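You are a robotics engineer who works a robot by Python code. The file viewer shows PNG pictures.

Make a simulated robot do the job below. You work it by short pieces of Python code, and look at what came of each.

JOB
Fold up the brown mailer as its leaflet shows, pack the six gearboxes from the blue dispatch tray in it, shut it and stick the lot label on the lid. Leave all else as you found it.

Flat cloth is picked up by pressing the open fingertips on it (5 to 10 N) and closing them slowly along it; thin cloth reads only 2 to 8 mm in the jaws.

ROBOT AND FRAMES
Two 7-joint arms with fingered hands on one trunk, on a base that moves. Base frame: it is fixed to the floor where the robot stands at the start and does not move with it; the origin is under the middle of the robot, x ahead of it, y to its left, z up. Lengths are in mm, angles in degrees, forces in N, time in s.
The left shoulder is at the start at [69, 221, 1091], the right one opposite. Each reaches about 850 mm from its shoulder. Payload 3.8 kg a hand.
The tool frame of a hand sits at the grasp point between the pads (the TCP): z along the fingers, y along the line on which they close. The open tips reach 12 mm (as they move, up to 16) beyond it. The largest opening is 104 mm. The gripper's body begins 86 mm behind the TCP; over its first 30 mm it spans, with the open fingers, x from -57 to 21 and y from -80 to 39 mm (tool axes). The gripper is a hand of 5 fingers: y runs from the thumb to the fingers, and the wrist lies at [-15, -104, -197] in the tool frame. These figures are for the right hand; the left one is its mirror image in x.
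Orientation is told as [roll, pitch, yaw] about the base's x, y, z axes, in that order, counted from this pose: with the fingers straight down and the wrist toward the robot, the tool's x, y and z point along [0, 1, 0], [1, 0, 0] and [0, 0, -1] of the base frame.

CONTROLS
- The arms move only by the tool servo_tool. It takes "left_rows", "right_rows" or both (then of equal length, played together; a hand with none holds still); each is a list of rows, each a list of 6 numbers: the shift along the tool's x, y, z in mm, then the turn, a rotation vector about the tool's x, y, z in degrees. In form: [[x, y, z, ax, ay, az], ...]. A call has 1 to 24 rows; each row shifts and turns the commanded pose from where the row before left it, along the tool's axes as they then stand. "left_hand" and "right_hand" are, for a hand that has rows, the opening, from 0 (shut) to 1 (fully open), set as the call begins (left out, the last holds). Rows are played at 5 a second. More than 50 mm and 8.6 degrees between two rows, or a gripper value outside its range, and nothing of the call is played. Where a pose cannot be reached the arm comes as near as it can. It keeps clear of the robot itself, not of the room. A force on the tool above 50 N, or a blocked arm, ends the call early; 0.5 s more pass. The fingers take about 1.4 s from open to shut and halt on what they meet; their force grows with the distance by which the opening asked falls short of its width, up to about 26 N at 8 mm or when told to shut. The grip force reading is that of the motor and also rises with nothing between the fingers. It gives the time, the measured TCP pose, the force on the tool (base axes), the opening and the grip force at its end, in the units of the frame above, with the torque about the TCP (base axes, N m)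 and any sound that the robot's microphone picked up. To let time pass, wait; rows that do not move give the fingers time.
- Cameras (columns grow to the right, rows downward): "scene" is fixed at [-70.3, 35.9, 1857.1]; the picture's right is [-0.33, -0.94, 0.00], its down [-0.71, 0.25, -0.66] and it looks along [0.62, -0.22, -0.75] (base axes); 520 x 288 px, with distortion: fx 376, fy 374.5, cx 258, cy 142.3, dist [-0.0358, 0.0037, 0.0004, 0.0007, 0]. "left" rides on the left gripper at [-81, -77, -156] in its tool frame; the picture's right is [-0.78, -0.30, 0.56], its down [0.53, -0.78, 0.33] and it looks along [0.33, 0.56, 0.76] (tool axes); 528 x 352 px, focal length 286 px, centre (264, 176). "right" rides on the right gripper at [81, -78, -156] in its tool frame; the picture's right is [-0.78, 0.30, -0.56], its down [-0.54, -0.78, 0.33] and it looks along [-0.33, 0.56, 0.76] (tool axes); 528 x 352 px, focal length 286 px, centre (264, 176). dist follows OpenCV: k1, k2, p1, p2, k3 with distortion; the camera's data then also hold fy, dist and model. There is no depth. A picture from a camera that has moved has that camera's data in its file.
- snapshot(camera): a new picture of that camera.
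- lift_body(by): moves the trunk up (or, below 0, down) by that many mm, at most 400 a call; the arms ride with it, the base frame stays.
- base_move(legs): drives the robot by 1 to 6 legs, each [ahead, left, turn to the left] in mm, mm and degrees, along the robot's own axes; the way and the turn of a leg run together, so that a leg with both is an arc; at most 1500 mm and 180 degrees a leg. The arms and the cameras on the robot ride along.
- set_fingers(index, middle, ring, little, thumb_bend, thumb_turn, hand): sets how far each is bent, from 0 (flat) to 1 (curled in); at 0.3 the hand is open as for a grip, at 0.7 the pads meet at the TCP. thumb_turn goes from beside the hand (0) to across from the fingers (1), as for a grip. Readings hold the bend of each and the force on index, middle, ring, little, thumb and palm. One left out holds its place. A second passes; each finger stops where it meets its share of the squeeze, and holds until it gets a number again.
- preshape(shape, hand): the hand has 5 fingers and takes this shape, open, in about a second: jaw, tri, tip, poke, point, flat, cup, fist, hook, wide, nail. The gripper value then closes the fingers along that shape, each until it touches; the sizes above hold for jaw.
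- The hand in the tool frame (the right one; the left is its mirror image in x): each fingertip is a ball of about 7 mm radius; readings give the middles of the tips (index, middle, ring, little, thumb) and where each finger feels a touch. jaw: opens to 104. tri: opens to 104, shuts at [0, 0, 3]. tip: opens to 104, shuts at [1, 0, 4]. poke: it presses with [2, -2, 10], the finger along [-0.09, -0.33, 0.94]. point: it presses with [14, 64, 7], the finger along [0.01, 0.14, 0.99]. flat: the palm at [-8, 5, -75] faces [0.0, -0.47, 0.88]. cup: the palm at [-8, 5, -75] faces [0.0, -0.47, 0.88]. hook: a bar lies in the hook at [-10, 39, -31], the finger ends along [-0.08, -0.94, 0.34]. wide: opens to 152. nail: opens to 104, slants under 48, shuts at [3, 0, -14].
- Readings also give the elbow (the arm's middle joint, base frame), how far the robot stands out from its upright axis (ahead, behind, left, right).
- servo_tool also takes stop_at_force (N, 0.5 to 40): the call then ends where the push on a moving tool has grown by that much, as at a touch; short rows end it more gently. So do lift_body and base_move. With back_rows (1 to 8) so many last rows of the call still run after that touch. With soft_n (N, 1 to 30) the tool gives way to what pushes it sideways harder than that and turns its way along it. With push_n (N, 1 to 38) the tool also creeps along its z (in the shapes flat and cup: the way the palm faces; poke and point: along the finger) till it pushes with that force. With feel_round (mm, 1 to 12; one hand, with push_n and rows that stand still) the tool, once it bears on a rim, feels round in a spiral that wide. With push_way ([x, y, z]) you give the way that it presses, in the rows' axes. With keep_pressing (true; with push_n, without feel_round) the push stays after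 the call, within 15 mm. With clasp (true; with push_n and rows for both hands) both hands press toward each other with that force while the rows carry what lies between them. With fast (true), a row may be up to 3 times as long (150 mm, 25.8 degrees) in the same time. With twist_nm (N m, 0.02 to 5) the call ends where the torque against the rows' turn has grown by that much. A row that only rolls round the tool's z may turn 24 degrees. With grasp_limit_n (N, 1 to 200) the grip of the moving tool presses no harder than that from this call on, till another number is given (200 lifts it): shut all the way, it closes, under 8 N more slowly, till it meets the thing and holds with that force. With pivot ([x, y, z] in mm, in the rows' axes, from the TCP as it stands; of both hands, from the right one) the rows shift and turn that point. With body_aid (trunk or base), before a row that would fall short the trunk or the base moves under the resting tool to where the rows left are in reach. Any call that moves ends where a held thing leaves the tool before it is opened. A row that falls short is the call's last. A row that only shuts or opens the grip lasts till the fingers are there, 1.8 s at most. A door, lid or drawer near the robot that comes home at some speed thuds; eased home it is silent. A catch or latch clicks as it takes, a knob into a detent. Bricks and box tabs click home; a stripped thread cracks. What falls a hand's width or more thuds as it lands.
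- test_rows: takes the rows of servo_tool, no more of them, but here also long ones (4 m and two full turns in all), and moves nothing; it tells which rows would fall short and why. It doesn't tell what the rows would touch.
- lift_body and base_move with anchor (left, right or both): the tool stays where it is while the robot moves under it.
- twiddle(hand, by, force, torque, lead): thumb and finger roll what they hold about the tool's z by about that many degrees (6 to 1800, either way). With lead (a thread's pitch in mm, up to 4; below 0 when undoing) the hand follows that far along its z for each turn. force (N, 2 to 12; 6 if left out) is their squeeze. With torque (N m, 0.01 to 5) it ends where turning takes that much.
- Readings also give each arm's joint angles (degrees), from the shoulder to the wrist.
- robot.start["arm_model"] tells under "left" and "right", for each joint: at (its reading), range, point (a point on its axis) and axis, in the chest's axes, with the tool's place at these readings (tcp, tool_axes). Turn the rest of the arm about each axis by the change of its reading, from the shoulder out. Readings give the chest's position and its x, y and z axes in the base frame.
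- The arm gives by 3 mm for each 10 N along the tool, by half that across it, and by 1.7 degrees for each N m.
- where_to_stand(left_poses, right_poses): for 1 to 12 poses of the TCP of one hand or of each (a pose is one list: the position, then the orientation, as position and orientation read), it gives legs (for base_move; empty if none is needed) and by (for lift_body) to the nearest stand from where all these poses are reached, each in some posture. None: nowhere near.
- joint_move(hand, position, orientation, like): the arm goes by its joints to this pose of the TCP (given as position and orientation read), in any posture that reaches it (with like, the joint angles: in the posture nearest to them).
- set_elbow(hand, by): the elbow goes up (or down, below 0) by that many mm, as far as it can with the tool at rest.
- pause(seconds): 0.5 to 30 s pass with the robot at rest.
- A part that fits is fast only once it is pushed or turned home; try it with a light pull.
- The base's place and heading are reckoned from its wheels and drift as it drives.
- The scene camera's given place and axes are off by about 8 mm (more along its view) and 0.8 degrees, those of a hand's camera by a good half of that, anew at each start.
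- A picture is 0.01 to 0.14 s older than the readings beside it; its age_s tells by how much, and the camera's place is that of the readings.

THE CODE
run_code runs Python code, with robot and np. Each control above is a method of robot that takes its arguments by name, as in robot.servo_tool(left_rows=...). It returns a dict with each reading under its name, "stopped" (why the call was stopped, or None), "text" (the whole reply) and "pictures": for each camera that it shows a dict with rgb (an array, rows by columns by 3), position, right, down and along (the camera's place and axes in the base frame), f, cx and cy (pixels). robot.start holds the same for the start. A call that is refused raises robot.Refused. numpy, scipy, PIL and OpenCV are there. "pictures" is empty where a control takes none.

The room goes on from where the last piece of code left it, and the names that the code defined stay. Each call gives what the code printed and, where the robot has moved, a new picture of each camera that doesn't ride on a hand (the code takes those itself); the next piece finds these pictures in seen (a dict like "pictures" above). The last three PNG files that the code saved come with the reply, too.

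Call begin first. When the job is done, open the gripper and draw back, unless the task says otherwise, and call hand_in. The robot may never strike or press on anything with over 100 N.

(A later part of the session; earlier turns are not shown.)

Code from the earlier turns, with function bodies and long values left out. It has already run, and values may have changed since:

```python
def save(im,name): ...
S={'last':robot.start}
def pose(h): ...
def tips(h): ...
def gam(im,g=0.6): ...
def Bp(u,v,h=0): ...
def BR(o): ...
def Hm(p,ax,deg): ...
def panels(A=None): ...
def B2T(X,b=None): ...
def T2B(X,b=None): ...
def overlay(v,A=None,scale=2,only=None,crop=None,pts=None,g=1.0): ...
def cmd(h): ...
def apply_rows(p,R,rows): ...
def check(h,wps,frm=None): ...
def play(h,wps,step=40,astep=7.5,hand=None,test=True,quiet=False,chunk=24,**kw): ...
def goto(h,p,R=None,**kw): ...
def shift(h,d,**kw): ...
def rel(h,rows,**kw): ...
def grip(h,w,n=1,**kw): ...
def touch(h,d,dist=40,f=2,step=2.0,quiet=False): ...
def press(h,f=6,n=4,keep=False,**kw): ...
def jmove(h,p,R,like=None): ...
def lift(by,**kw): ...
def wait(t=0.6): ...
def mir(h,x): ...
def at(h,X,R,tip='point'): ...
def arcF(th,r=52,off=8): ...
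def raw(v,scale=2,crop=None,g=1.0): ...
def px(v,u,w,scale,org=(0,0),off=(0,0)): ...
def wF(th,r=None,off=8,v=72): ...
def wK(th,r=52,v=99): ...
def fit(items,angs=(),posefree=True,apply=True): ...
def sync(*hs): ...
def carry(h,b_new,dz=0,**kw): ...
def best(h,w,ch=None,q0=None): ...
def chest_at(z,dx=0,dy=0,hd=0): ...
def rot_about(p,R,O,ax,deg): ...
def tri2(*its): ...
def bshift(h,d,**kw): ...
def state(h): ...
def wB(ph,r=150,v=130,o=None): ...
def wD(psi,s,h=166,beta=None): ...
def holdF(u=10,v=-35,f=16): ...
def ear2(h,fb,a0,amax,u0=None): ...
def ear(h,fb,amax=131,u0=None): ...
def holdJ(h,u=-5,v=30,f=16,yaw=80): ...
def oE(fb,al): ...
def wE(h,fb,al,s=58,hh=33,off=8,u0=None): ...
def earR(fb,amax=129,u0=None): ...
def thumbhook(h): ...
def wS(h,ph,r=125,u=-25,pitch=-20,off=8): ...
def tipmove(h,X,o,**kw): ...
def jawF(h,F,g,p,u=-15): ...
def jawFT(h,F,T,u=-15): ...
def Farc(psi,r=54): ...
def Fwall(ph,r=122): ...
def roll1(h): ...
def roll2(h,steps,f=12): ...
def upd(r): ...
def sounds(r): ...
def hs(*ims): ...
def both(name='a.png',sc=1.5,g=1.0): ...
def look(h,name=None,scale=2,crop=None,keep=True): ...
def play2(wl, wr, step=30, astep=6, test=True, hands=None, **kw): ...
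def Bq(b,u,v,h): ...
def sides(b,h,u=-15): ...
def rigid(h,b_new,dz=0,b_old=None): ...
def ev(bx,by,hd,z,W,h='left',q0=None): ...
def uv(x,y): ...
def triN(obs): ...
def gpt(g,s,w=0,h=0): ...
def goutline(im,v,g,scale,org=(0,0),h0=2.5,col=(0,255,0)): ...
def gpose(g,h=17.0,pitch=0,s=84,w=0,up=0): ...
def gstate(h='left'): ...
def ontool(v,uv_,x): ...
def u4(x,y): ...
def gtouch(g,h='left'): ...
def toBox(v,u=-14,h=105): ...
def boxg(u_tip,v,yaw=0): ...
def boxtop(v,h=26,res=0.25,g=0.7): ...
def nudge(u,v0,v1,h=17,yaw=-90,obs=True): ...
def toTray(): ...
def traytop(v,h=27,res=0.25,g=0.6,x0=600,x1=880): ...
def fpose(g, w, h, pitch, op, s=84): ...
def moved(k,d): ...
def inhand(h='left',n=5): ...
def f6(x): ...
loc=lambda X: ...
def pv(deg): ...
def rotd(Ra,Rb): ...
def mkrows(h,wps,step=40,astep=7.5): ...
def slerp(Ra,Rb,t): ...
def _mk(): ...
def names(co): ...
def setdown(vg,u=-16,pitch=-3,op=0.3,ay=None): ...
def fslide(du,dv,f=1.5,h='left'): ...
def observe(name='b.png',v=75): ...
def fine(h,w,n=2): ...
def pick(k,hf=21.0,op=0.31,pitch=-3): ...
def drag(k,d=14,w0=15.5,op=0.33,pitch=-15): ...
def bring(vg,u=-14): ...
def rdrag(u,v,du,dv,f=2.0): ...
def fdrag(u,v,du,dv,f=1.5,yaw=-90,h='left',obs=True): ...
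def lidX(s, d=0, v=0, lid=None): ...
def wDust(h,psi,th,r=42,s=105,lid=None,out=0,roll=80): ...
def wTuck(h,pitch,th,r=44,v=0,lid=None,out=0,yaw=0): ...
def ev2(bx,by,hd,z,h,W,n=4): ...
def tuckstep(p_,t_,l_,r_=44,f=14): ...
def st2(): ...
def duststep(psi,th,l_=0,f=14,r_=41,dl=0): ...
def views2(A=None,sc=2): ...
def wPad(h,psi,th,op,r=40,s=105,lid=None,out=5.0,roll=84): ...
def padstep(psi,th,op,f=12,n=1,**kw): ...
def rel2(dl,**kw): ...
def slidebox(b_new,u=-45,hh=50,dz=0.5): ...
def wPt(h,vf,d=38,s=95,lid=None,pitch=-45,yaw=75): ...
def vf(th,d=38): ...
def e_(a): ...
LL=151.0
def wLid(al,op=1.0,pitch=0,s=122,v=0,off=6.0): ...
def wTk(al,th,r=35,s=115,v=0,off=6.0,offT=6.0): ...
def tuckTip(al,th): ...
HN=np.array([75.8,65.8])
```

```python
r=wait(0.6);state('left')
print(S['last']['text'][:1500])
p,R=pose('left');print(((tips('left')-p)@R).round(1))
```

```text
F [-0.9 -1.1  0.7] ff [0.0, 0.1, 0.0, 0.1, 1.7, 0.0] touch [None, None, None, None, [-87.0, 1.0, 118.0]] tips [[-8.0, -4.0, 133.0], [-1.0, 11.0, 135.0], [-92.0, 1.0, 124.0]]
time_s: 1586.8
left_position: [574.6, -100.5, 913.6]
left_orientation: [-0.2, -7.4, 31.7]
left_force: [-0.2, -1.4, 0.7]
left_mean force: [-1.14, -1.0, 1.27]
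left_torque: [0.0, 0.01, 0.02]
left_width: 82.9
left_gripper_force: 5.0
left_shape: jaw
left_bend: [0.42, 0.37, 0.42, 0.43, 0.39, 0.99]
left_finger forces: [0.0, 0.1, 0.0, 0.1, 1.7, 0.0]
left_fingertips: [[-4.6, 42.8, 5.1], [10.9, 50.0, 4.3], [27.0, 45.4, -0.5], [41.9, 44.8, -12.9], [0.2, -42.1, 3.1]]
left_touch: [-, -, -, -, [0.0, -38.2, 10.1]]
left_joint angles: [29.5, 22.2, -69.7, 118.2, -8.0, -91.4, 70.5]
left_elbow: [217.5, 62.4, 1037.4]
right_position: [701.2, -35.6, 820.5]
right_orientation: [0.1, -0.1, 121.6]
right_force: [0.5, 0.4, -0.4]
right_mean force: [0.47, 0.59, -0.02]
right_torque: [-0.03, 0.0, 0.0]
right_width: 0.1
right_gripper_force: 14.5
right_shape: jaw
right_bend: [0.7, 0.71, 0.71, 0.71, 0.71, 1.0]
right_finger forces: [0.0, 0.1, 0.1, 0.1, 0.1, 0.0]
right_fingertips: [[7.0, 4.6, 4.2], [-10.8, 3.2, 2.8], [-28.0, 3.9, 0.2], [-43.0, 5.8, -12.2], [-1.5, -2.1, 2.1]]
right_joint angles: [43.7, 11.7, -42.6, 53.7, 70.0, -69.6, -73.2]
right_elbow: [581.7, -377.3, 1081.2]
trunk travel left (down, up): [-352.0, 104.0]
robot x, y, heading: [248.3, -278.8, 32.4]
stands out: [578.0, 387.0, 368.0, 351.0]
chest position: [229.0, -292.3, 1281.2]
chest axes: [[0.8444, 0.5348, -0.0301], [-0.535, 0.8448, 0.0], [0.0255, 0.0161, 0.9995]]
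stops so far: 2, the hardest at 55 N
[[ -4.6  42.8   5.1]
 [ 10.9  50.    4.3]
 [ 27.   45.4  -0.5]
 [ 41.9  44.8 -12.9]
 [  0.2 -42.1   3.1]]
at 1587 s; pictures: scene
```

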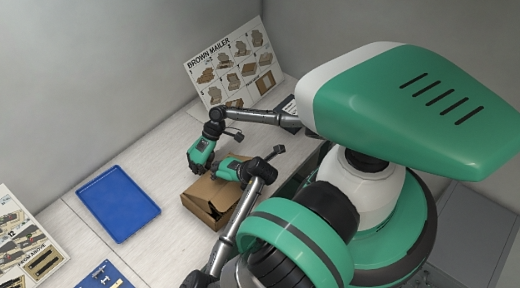

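```python
from scipy.optimize import brentq
def ltips():
    p,R=pose('left');return (tips('left')-p)@R
def wT2(al,th,r=43,gap=0.0,offT=7.5,v=0):
    tp=ltips();th_=tp[4];ix=tp[0]
    T=HN+LL*e_(al)+r*e_(al+th)+offT*e_(al+th-90)
    def f(pt):
        w=at('left',Bp(T[0],v,T[1]),BR([0,pt,0]),th_)
        F=T2B(w[0]+w[1]@ix);return (np.array([F[0],F[2]])-HN)@e_(al-90)-(7.5+gap)
    pt=brentq(f,-50,20)
    return at('left',Bp(T[0],v,T[1]),BR([0,pt,0]),th_),pt
for al,th in [(148.5,69),(149,80),(150,92),(153,100),(158,101),(160.5,100)]:
    w,pt=wT2(al,th);print(al,th,T2B(w[0]).round(0),round(pt,1),T2B(w[0]+w[1]@ltips()[4]).round(0),T2B(w[0]+w[1]@ltips()[0]).round(0),tuckTip(al,th).round(0),check('left',[w])[0])
sync('left')
for al,th in [(149,78),(149.5,86)]:
    w,pt=wT2(al,th)
    r=play('left',[w],step=2.5,astep=2.5,quiet=True,test=False)
    print(al,th,r['left_width']);state('left');state('right')
vl,vr,vs=views2({'lid':149.5-91,'tuck':86,'Bk':91})
```

```text
148.5 69 [-50.  -0. 129.] -1.8 [-92.   0. 124.] [ -7.  -5. 125.] [-100.  108.] True
149 80 [-46.  -0. 123.] -5.2 [-88.   0. 116.] [ -3.  -5. 122.] [-93.  99.] True
150 92 [-41.  -0. 116.] -8.0 [-82.   0. 107.] [  3.  -5. 117.] [-83.  89.] True
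153 100 [-38.  -0. 107.] -11.4 [-78.   0.  95.] [  5.  -5. 110.] [-76.  77.] True
158 101 [-40.  -0.  96.] -16.4 [-80.   0.  82.] [  2.  -5. 104.] [-76.  64.] True
160.5 100 [-42.  -0.  92.] -18.9 [-81.   0.  75.] [ -0.  -5. 101.] [-76.  58.] True
149 78 81.3
  F [-2.5  0.5  1.4] ff [0.3, 0.0, 0.1, 0.1, 2.7, 0.1] touch [None, None, None, None, [-84.0, -1.0, 113.0]] tips [[-2.0, -5.0, 122.0], [5.0, 10.0, 123.0], [-88.0, -0.0, 117.0]]
  F [ 0.5 -0.5 -0.1] ff [0.1, 0.0, 0.1, 0.0, 0.0, 0.0] touch [] tips [[84.0, -6.0, 36.0], [102.0, -8.0, 37.0], [92.0, -13.0, 38.0]]
149.5 86 76.7
  F [-2.8  1.5  1.9] ff [0.7, 0.1, 0.1, 0.0, 3.3, 0.0] touch [[-4.0, -8.0, 114.0], None, None, None, [-79.0, -2.0, 110.0]] tips [[1.0, -7.0, 120.0], [6.0, 10.0, 122.0], [-85.0, -1.0, 113.0]]
  F [ 1.6 -0.9 -0.6] ff [0.9, 0.0, 0.1, 0.0, 0.1, 0.0] touch [[75.0, 5.0, 63.0], None, None, None, None] tips [[84.0, -6.0, 36.0], [102.0, -7.0, 37.0], [93.0, -13.0, 38.0]]
at 1594 s; pictures: scene, a.png, b.png
```

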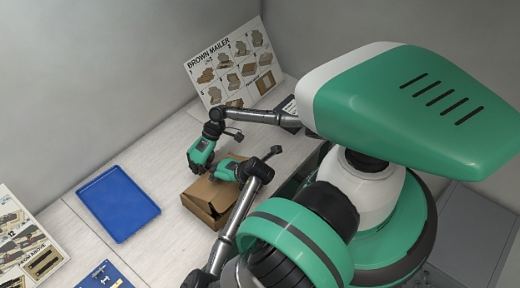

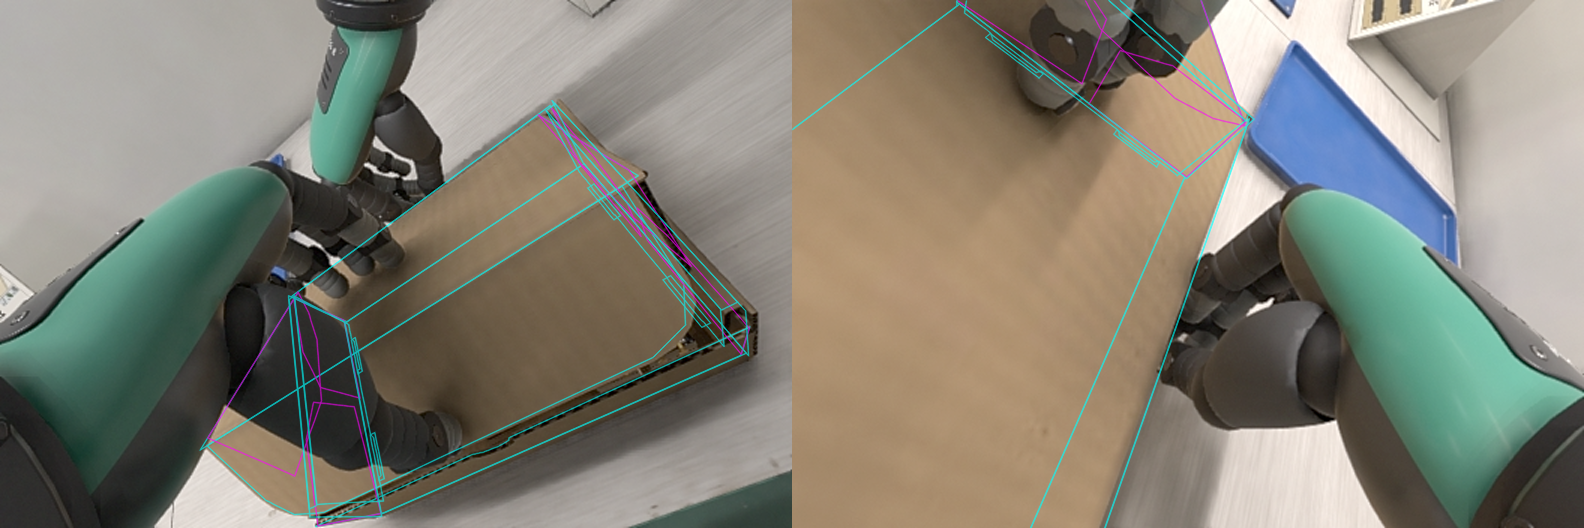

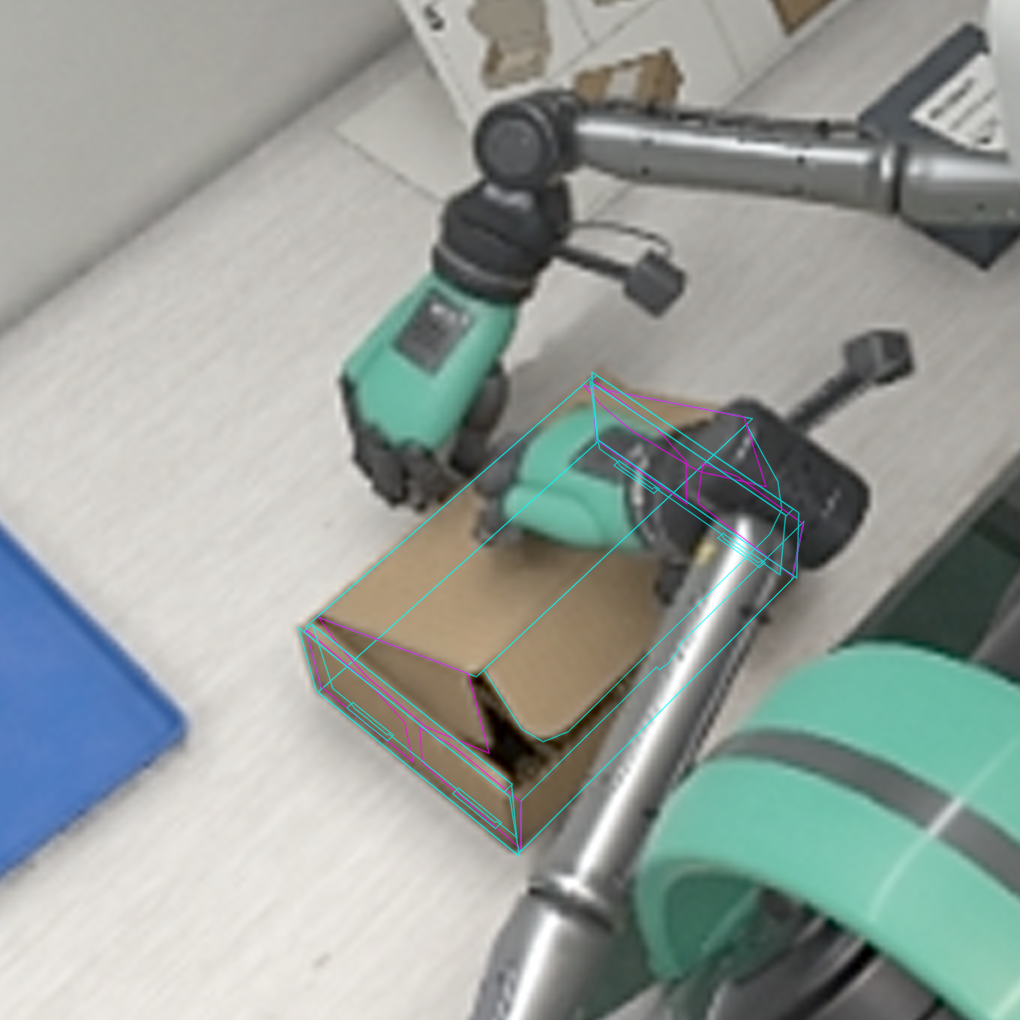

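```python
r=wait(0.5);print(r['left_width']);state('left')
op=float(np.clip((r['left_width']-4)/104,0.4,1))
r=grip('left',op,n=3);print(op,r['left_width'],r['stopped']);state('left');print(ltips().round(1))
for al,th in [(150.5,93),(152,99)]:
    w,pt=wT2(al,th,gap=1.5)
    r=play('left',[w],step=2.5,astep=2.5,quiet=True,test=False)
    print(al,th,r['left_width']);state('left');state('right')
vl,vr,vs=views2({'lid':152-91,'tuck':99,'Bk':91})
```

```text
73.1
  F [-2.3  1.2  2.4] ff [1.5, 0.0, 0.1, 0.0, 3.4, 0.1] touch [[-3.0, -6.0, 115.0], None, None, None, [-80.0, -0.0, 109.0]] tips [[-1.0, -8.0, 120.0], [5.0, 9.0, 121.0], [-83.0, -0.0, 112.0]]
0.6644230769230769 68.6 None
  F [-1.7  0.2  1.3] ff [2.3, 0.1, 0.2, 0.1, 3.2, 0.0] touch [[-3.0, -7.0, 116.0], None, None, None, [-77.0, -1.0, 109.0]] tips [[-1.0, -7.0, 121.0], [1.0, 10.0, 121.0], [-83.0, -1.0, 113.0]]
[[ -6.5  40.4   3.7]
 [ 11.1  42.6   3.6]
 [ 28.1  38.6  -0.6]
 [ 42.1  38.9 -12.1]
 [ -0.4 -41.5   2.7]]
EXTRA {'stopped in row 2 (left hand)': 'the held thing left the tool; the commanded pose is now the measured one'}
t=1597.2 stop=stopped in row 2 (left hand): the held thing left the tool; the commanded pose is now the measured one
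 left: p=[ 445.2 -387.8  896.2] o=[  0.1 -10.5  -0. ] F=[-2.5 -0.6  0.7] w=71.9 g=0.1 ff=[0.1, 0.0, 0.1, 0.0, 2.7, 0.0] q=[ 28  22 -72 115 -13 -87  72]
150.5 93 71.9
  F [-2.5 -0.6  0.7] ff [0.1, 0.0, 0.1, 0.0, 2.7, 0.0] touch [None, None, None, None, [-80.0, 0.0, 102.0]] tips [[-1.0, -6.0, 119.0], [-1.0, 11.0, 119.0], [-86.0, -0.0, 104.0]]
  F [ 0.8 -0.   0. ] ff [0.9, 0.1, 0.0, 0.0, 0.1, 0.1] touch [[74.0, 4.0, 62.0], None, None, None, None] tips [[84.0, -6.0, 36.0], [102.0, -7.0, 37.0], [93.0, -13.0, 38.0]]
152 99 69.9
  F [-3.7 -0.7  1.8] ff [0.0, 0.0, 0.0, 0.1, 3.9, 0.0] touch [None, None, None, None, [-70.0, 1.0, 97.0]] tips [[7.0, -7.0, 113.0], [7.0, 11.0, 113.0], [-75.0, 0.0, 99.0]]
  F [ 2.5  0.4 -0.1] ff [1.8, 0.0, 0.0, 0.0, 0.0, 0.0] touch [[75.0, 3.0, 62.0], None, None, None, None] tips [[84.0, -6.0, 36.0], [102.0, -8.0, 37.0], [93.0, -13.0, 38.0]]
at 1599 s; pictures: scene, a.png, b.png
```

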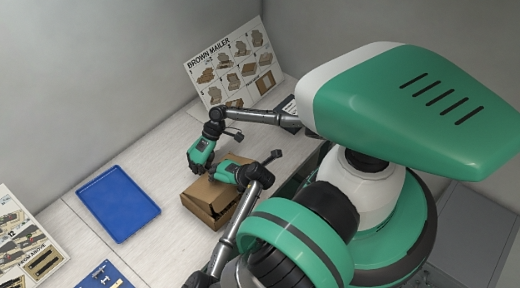

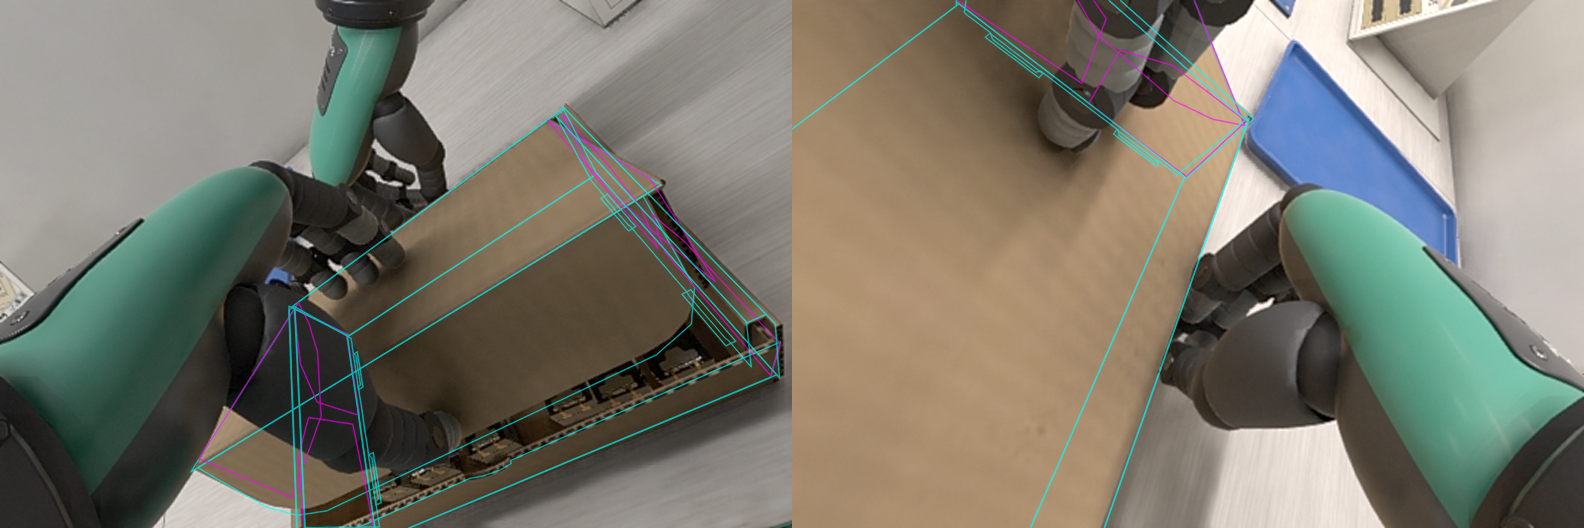

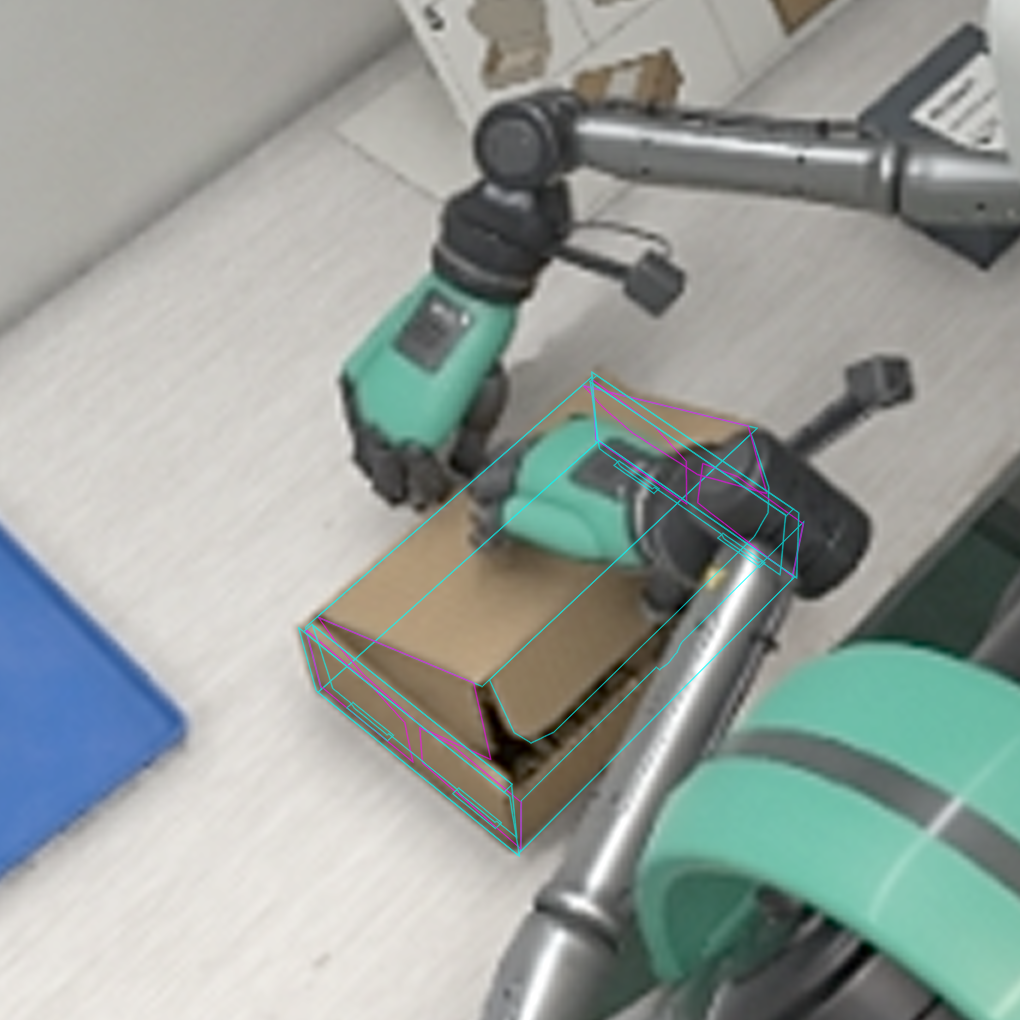

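```python
sync('left')
for al,th in [(155,100),(157.5,99),(159.5,98)]:
    w,pt=wT2(al,th,gap=2.0)
    r=play('left',[w],step=2.5,astep=2.5,quiet=True,test=False)
    print(al,th,r['left_width']);state('left');state('right')
vl,vr,vs=views2({'lid':159.5-91,'tuck':98,'Bk':91})
save(raw(vl,3,g=0.7),'c.png')
```

```text
155 100 69.9
  F [-2.  -0.2  1.9] ff [0.1, 0.1, 0.0, 0.0, 2.4, 0.1] touch [None, None, None, None, [-72.0, -1.0, 90.0]] tips [[1.0, -7.0, 111.0], [2.0, 11.0, 110.0], [-78.0, 0.0, 89.0]]
  F [2.8 0.6 0.4] ff [1.7, 0.0, 0.0, 0.0, 0.0, 0.1] touch [[76.0, 3.0, 62.0], None, None, None, None] tips [[84.0, -6.0, 36.0], [102.0, -8.0, 37.0], [93.0, -13.0, 38.0]]
157.5 99 69.6
  F [-1.5  0.1  1.2] ff [0.1, 0.0, 0.1, 0.0, 1.9, 0.0] touch [None, None, None, None, [-77.0, -1.0, 83.0]] tips [[-3.0, -7.0, 110.0], [-3.0, 11.0, 109.0], [-82.0, 0.0, 86.0]]
  F [ 1.1  0.3 -0.2] ff [1.7, 0.0, 0.0, 0.0, 0.0, 0.0] touch [[75.0, 3.0, 62.0], None, None, None, None] tips [[84.0, -6.0, 36.0], [102.0, -8.0, 37.0], [93.0, -13.0, 38.0]]
159.5 98 66.7
  F [-2.   0.2  2.1] ff [0.0, 0.1, 0.0, 0.0, 2.0, 0.0] touch [None, None, None, None, [-76.0, -1.0, 77.0]] tips [[-5.0, -8.0, 105.0], [-4.0, 10.0, 105.0], [-84.0, -1.0, 78.0]]
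  F [ 1.9 -0.6  0. ] ff [1.8, 0.1, 0.0, 0.0, 0.0, 0.0] touch [[76.0, 4.0, 62.0], None, None, None, None] tips [[84.0, -6.0, 36.0], [102.0, -8.0, 37.0], [93.0, -13.0, 38.0]]
at 1602 s; pictures: scene, a.png, b.png, c.png
```

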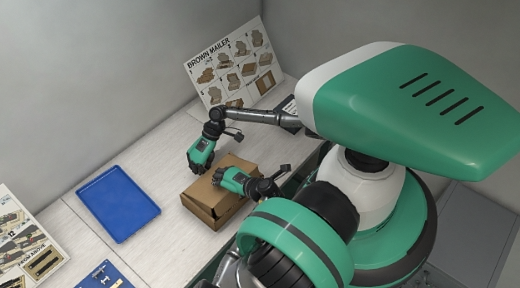

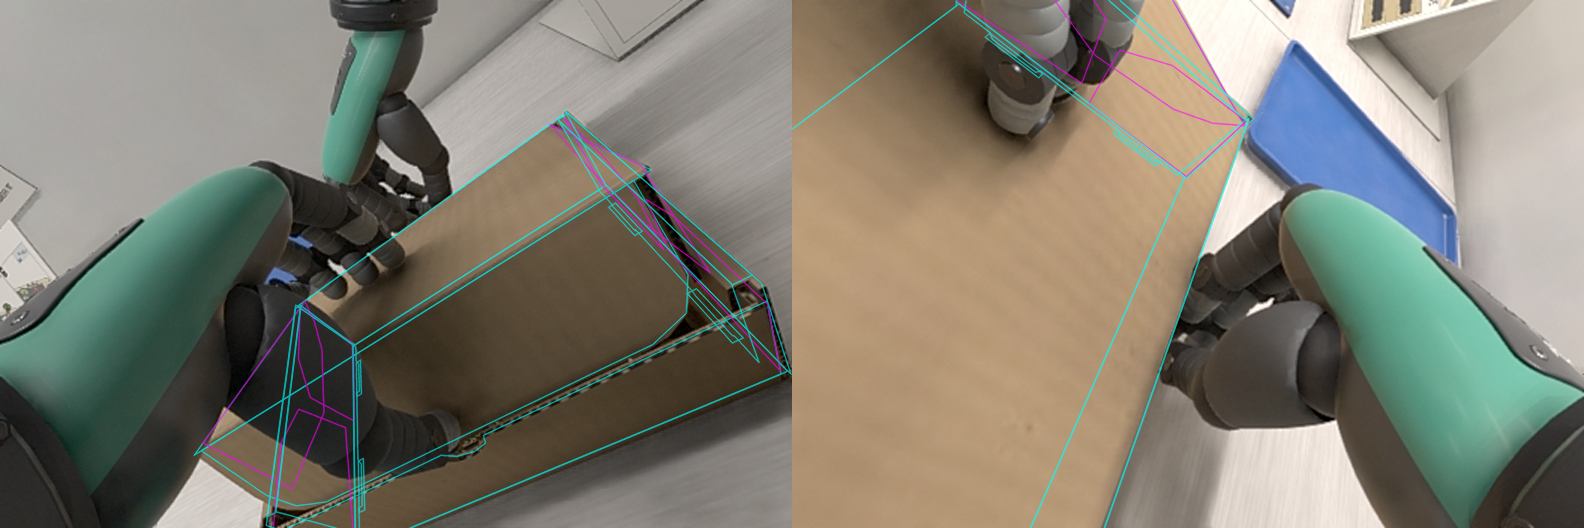

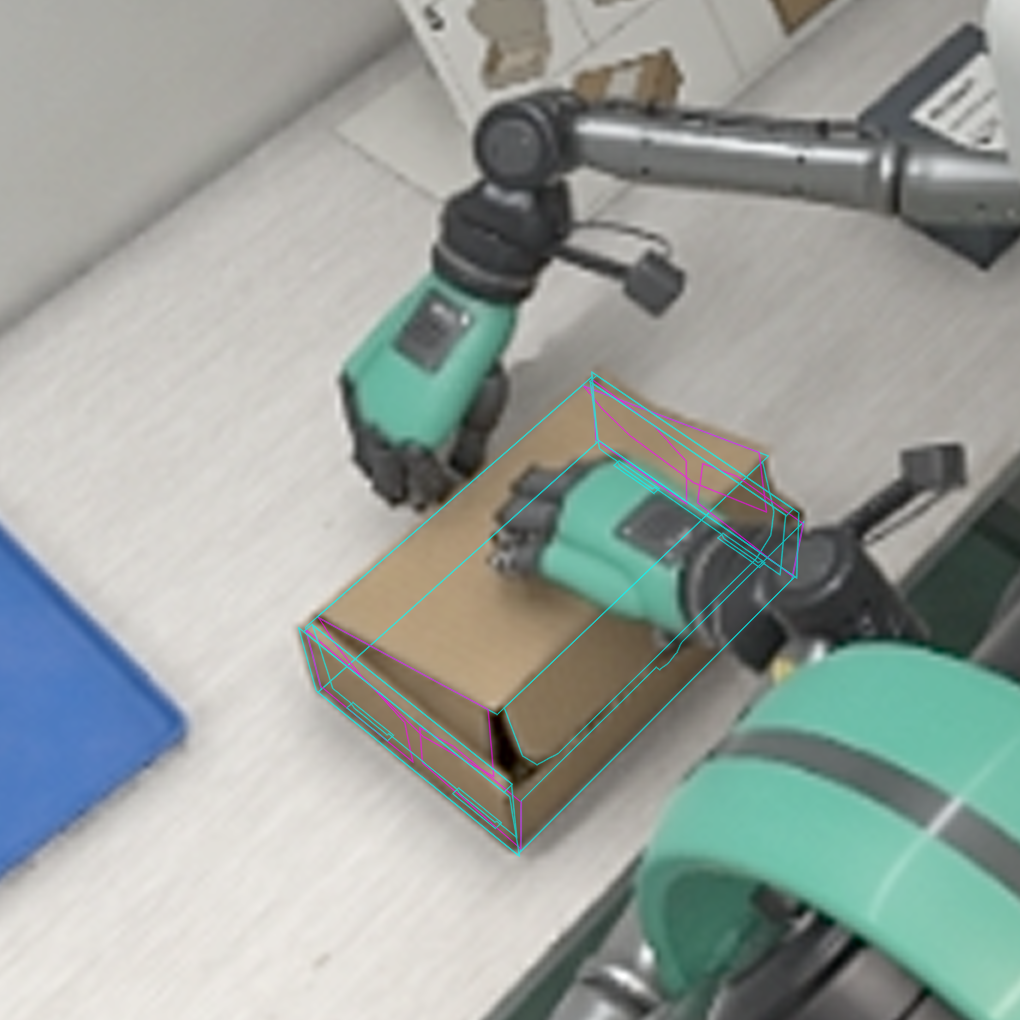

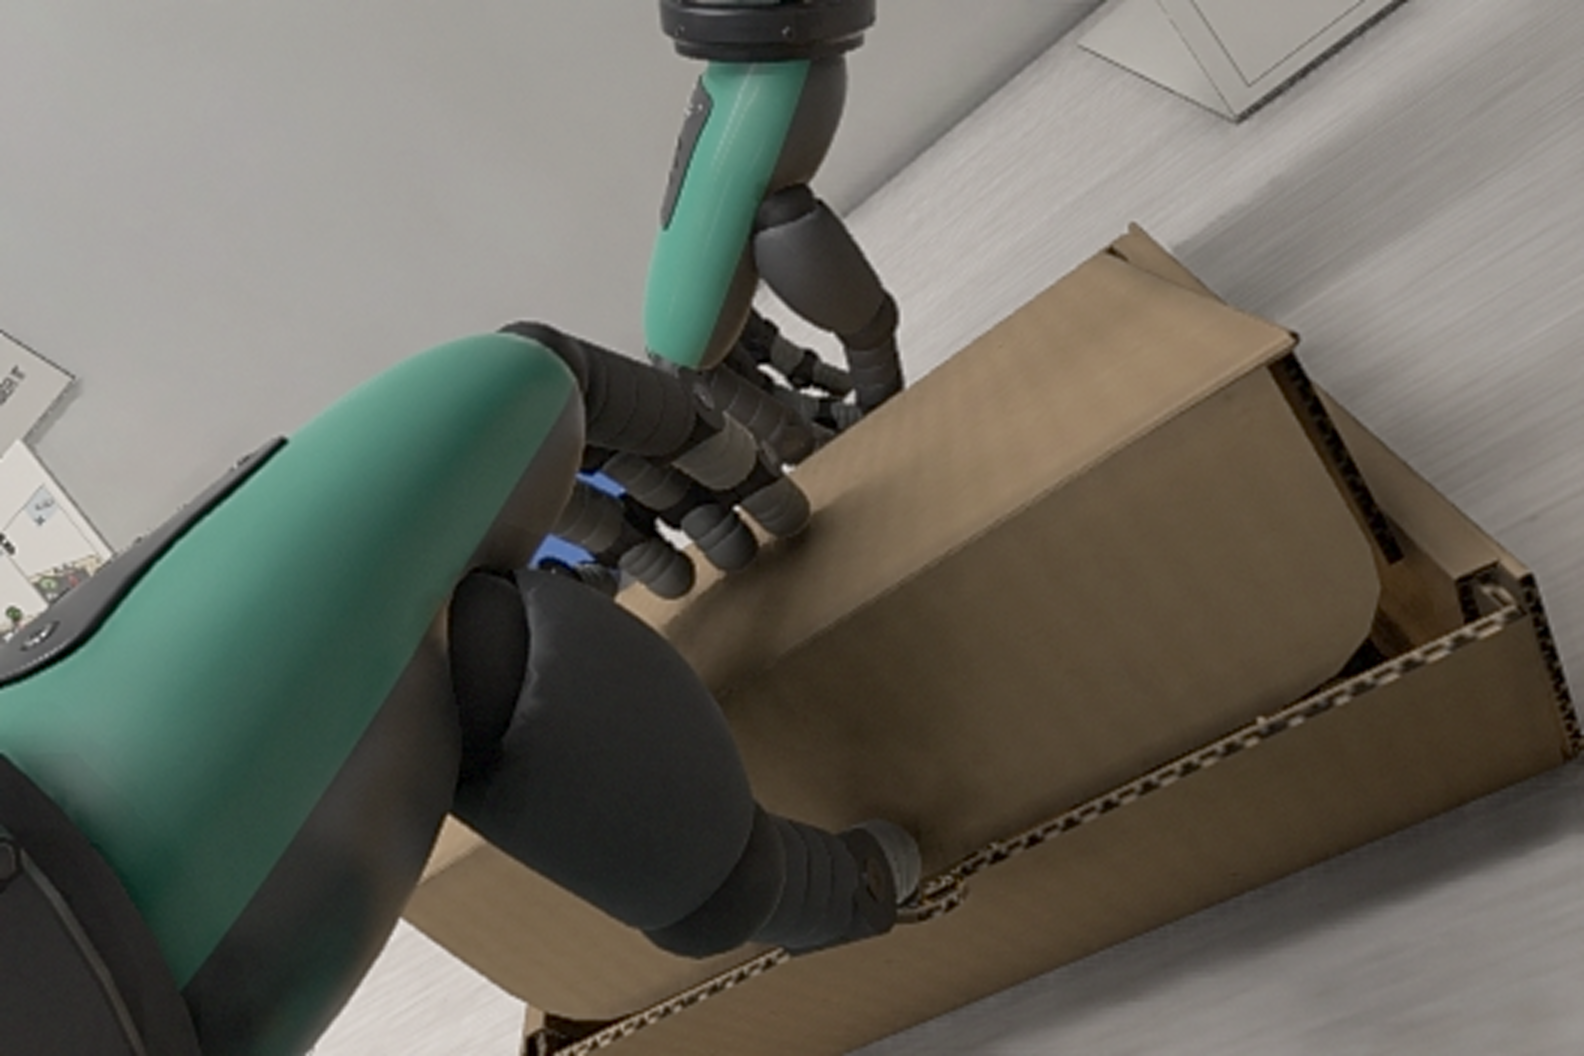

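```python
sync('left')
def wT3(al,Tuv,gap=0.0,v=0):
    tp=ltips();th_=tp[4];ix=tp[0]
    def f(pt):
        w=at('left',Bp(Tuv[0],v,Tuv[1]),BR([0,pt,0]),th_)
        F=T2B(w[0]+w[1]@ix);return (np.array([F[0],F[2]])-HN)@e_(al-90)-(7.0+gap)
    pt=brentq(f,-50,30)
    return at('left',Bp(Tuv[0],v,Tuv[1]),BR([0,pt,0]),th_),pt
for al,T_ in [(161,(-84,77.5)),(163,(-85,77.5)),(165,(-86.5,78))]:
    w,pt=wT3(al,T_)
    r=play('left',[w],step=2.5,astep=2,quiet=True,test=False)
    print(al,round(pt,1),r['left_width']);state('left');state('right')
vl,vr,vs=views2({'lid':165-91,'tuck':93,'Bk':91})
save(raw(vl,3,g=0.7),'c.png')
```

```text
161 -16.3 70.7
  F [-2.2 -0.4  2.1] ff [0.7, 1.9, 0.1, 0.0, 1.8, 0.0] touch [[-4.0, -6.0, 96.0], [1.0, 12.0, 95.0], None, None, [-78.0, 0.0, 77.0]] tips [[-2.0, -6.0, 102.0], [-2.0, 11.0, 102.0], [-84.0, -0.0, 79.0]]
  F [ 1.8 -0.4  0.3] ff [1.9, 0.0, 0.0, 0.2, 0.0, 0.1] touch [[76.0, 3.0, 62.0], None, None, None, None] tips [[84.0, -6.0, 36.0], [102.0, -8.0, 37.0], [93.0, -13.0, 38.0]]
163 -14.4 69.2
  F [-2.  -1.3  4.3] ff [1.0, 3.8, 0.0, 0.0, 2.2, 0.1] touch [[-3.0, -6.0, 94.0], [1.0, 13.0, 93.0], None, None, [-77.0, 0.0, 77.0]] tips [[-1.0, -6.0, 99.0], [-1.0, 11.0, 100.0], [-83.0, 1.0, 78.0]]
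  F [ 2.4 -0.2 -0.4] ff [2.0, 0.0, 0.0, 0.0, 0.1, 0.1] touch [[75.0, 3.0, 60.0], None, None, None, None] tips [[84.0, -6.0, 36.0], [102.0, -8.0, 37.0], [93.0, -13.0, 38.0]]
165 -12.2 68.1
  F [-2.  -0.4  7.4] ff [0.5, 6.6, 0.0, 0.1, 1.2, 0.1] touch [[-5.0, -6.0, 94.0], [-1.0, 12.0, 92.0], None, None, [-77.0, -2.0, 80.0]] tips [[-3.0, -7.0, 99.0], [-2.0, 11.0, 99.0], [-84.0, -1.0, 80.0]]
  F [1.6 0.1 0.6] ff [1.9, 0.0, 0.0, 0.0, 0.1, 0.0] touch [[75.0, 3.0, 62.0], None, None, None, None] tips [[84.0, -6.0, 36.0], [102.0, -7.0, 37.0], [93.0, -13.0, 38.0]]
at 1605 s; pictures: scene, a.png, b.png, c.png
```

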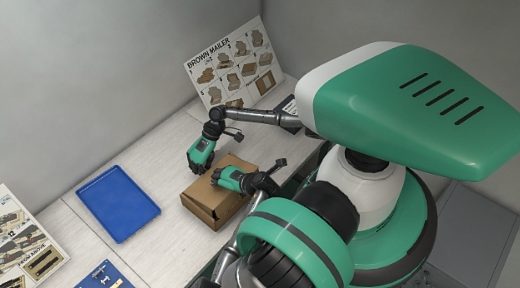

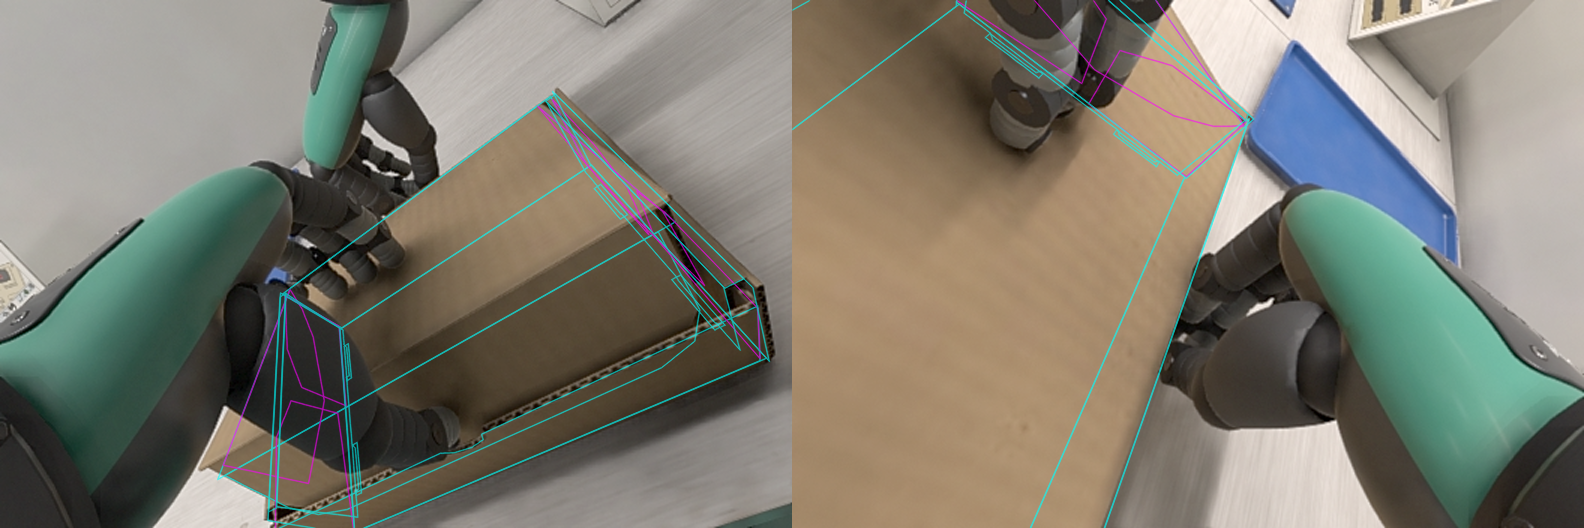

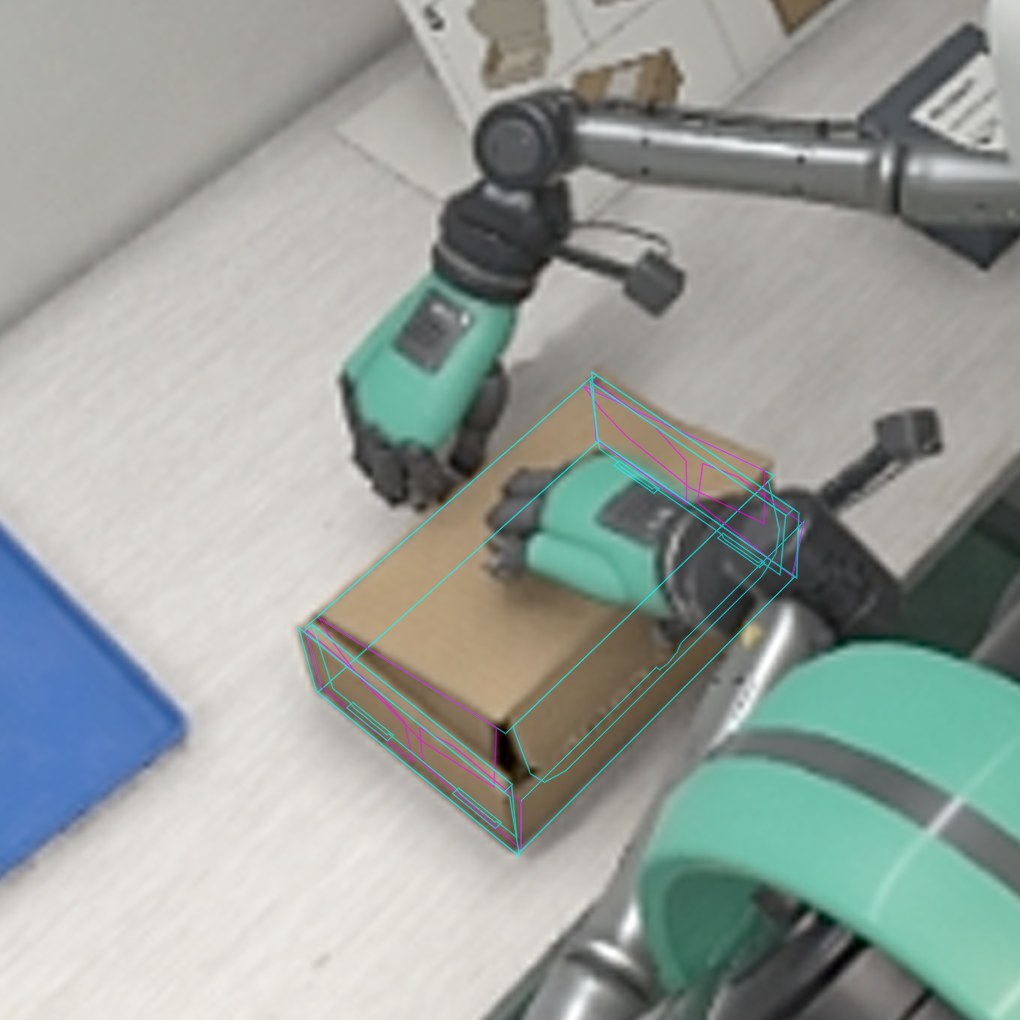

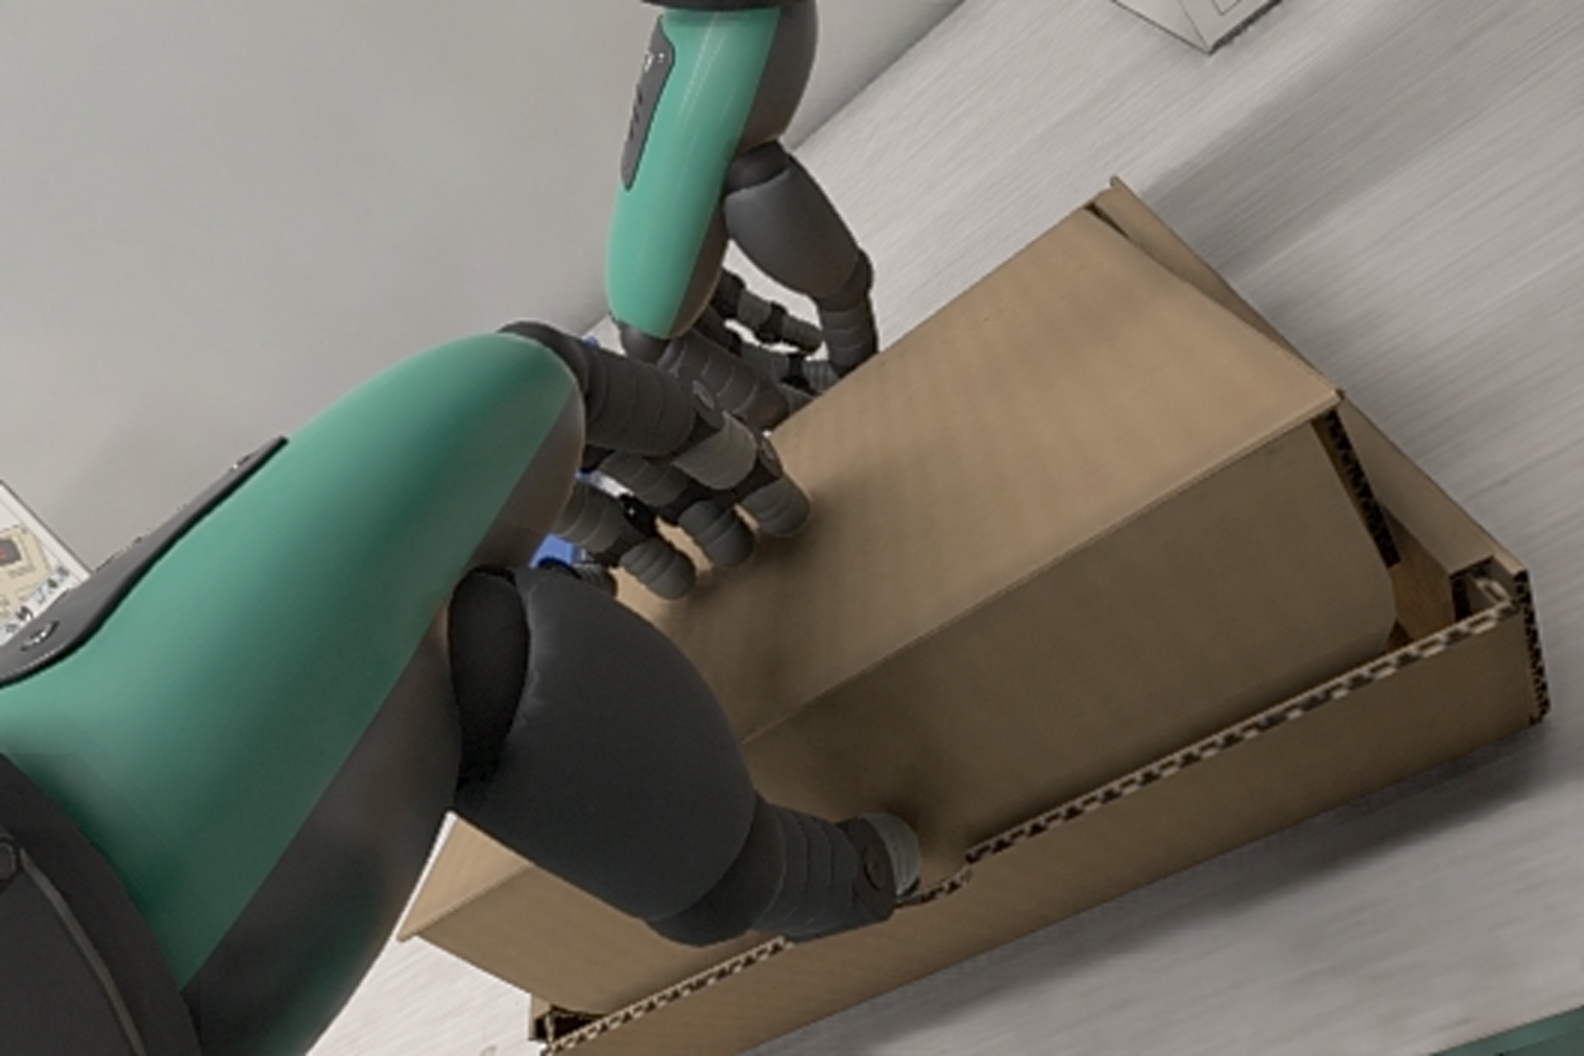

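```python
print(S['last']['left_bend'])
r=upd(robot.set_fingers(hand='left',thumb_bend=0.3));print(r['stopped'],sounds(r))
r=wait(0.6);state('left');state('right');print(r['left_bend'],ltips().round(1))
vl,vr,vs=views2({'lid':163-91,'tuck':93,'Bk':91})
save(raw(vl,3,g=0.7),'c.png')
```

```text
[0.43, 0.43, 0.43, 0.44, 0.45, 0.99]
None []
  F [-0.3 -0.6  2.7] ff [0.4, 2.1, 0.0, 0.0, 0.0, 0.0] touch [[-5.0, -6.0, 90.0], [0.0, 12.0, 89.0], None, None, None] tips [[-4.0, -6.0, 96.0], [-2.0, 11.0, 97.0], [-104.0, 3.0, 77.0]]
  F [ 1.3 -1.1 -0.6] ff [1.3, 0.0, 0.0, 0.1, 0.0, 0.1] touch [[75.0, 5.0, 62.0], None, None, None, None] tips [[84.0, -6.0, 36.0], [102.0, -8.0, 37.0], [93.0, -13.0, 38.0]]
[0.43, 0.42, 0.43, 0.45, 0.33, 0.99] [[ -6.   41.9   4.4]
 [ 10.6  43.6   3.4]
 [ 29.4  42.    1.1]
 [ 41.6  40.3 -12. ]
 [  3.1 -60.1   0.9]]
at 1606 s; pictures: scene, a.png, b.png, c.png
```

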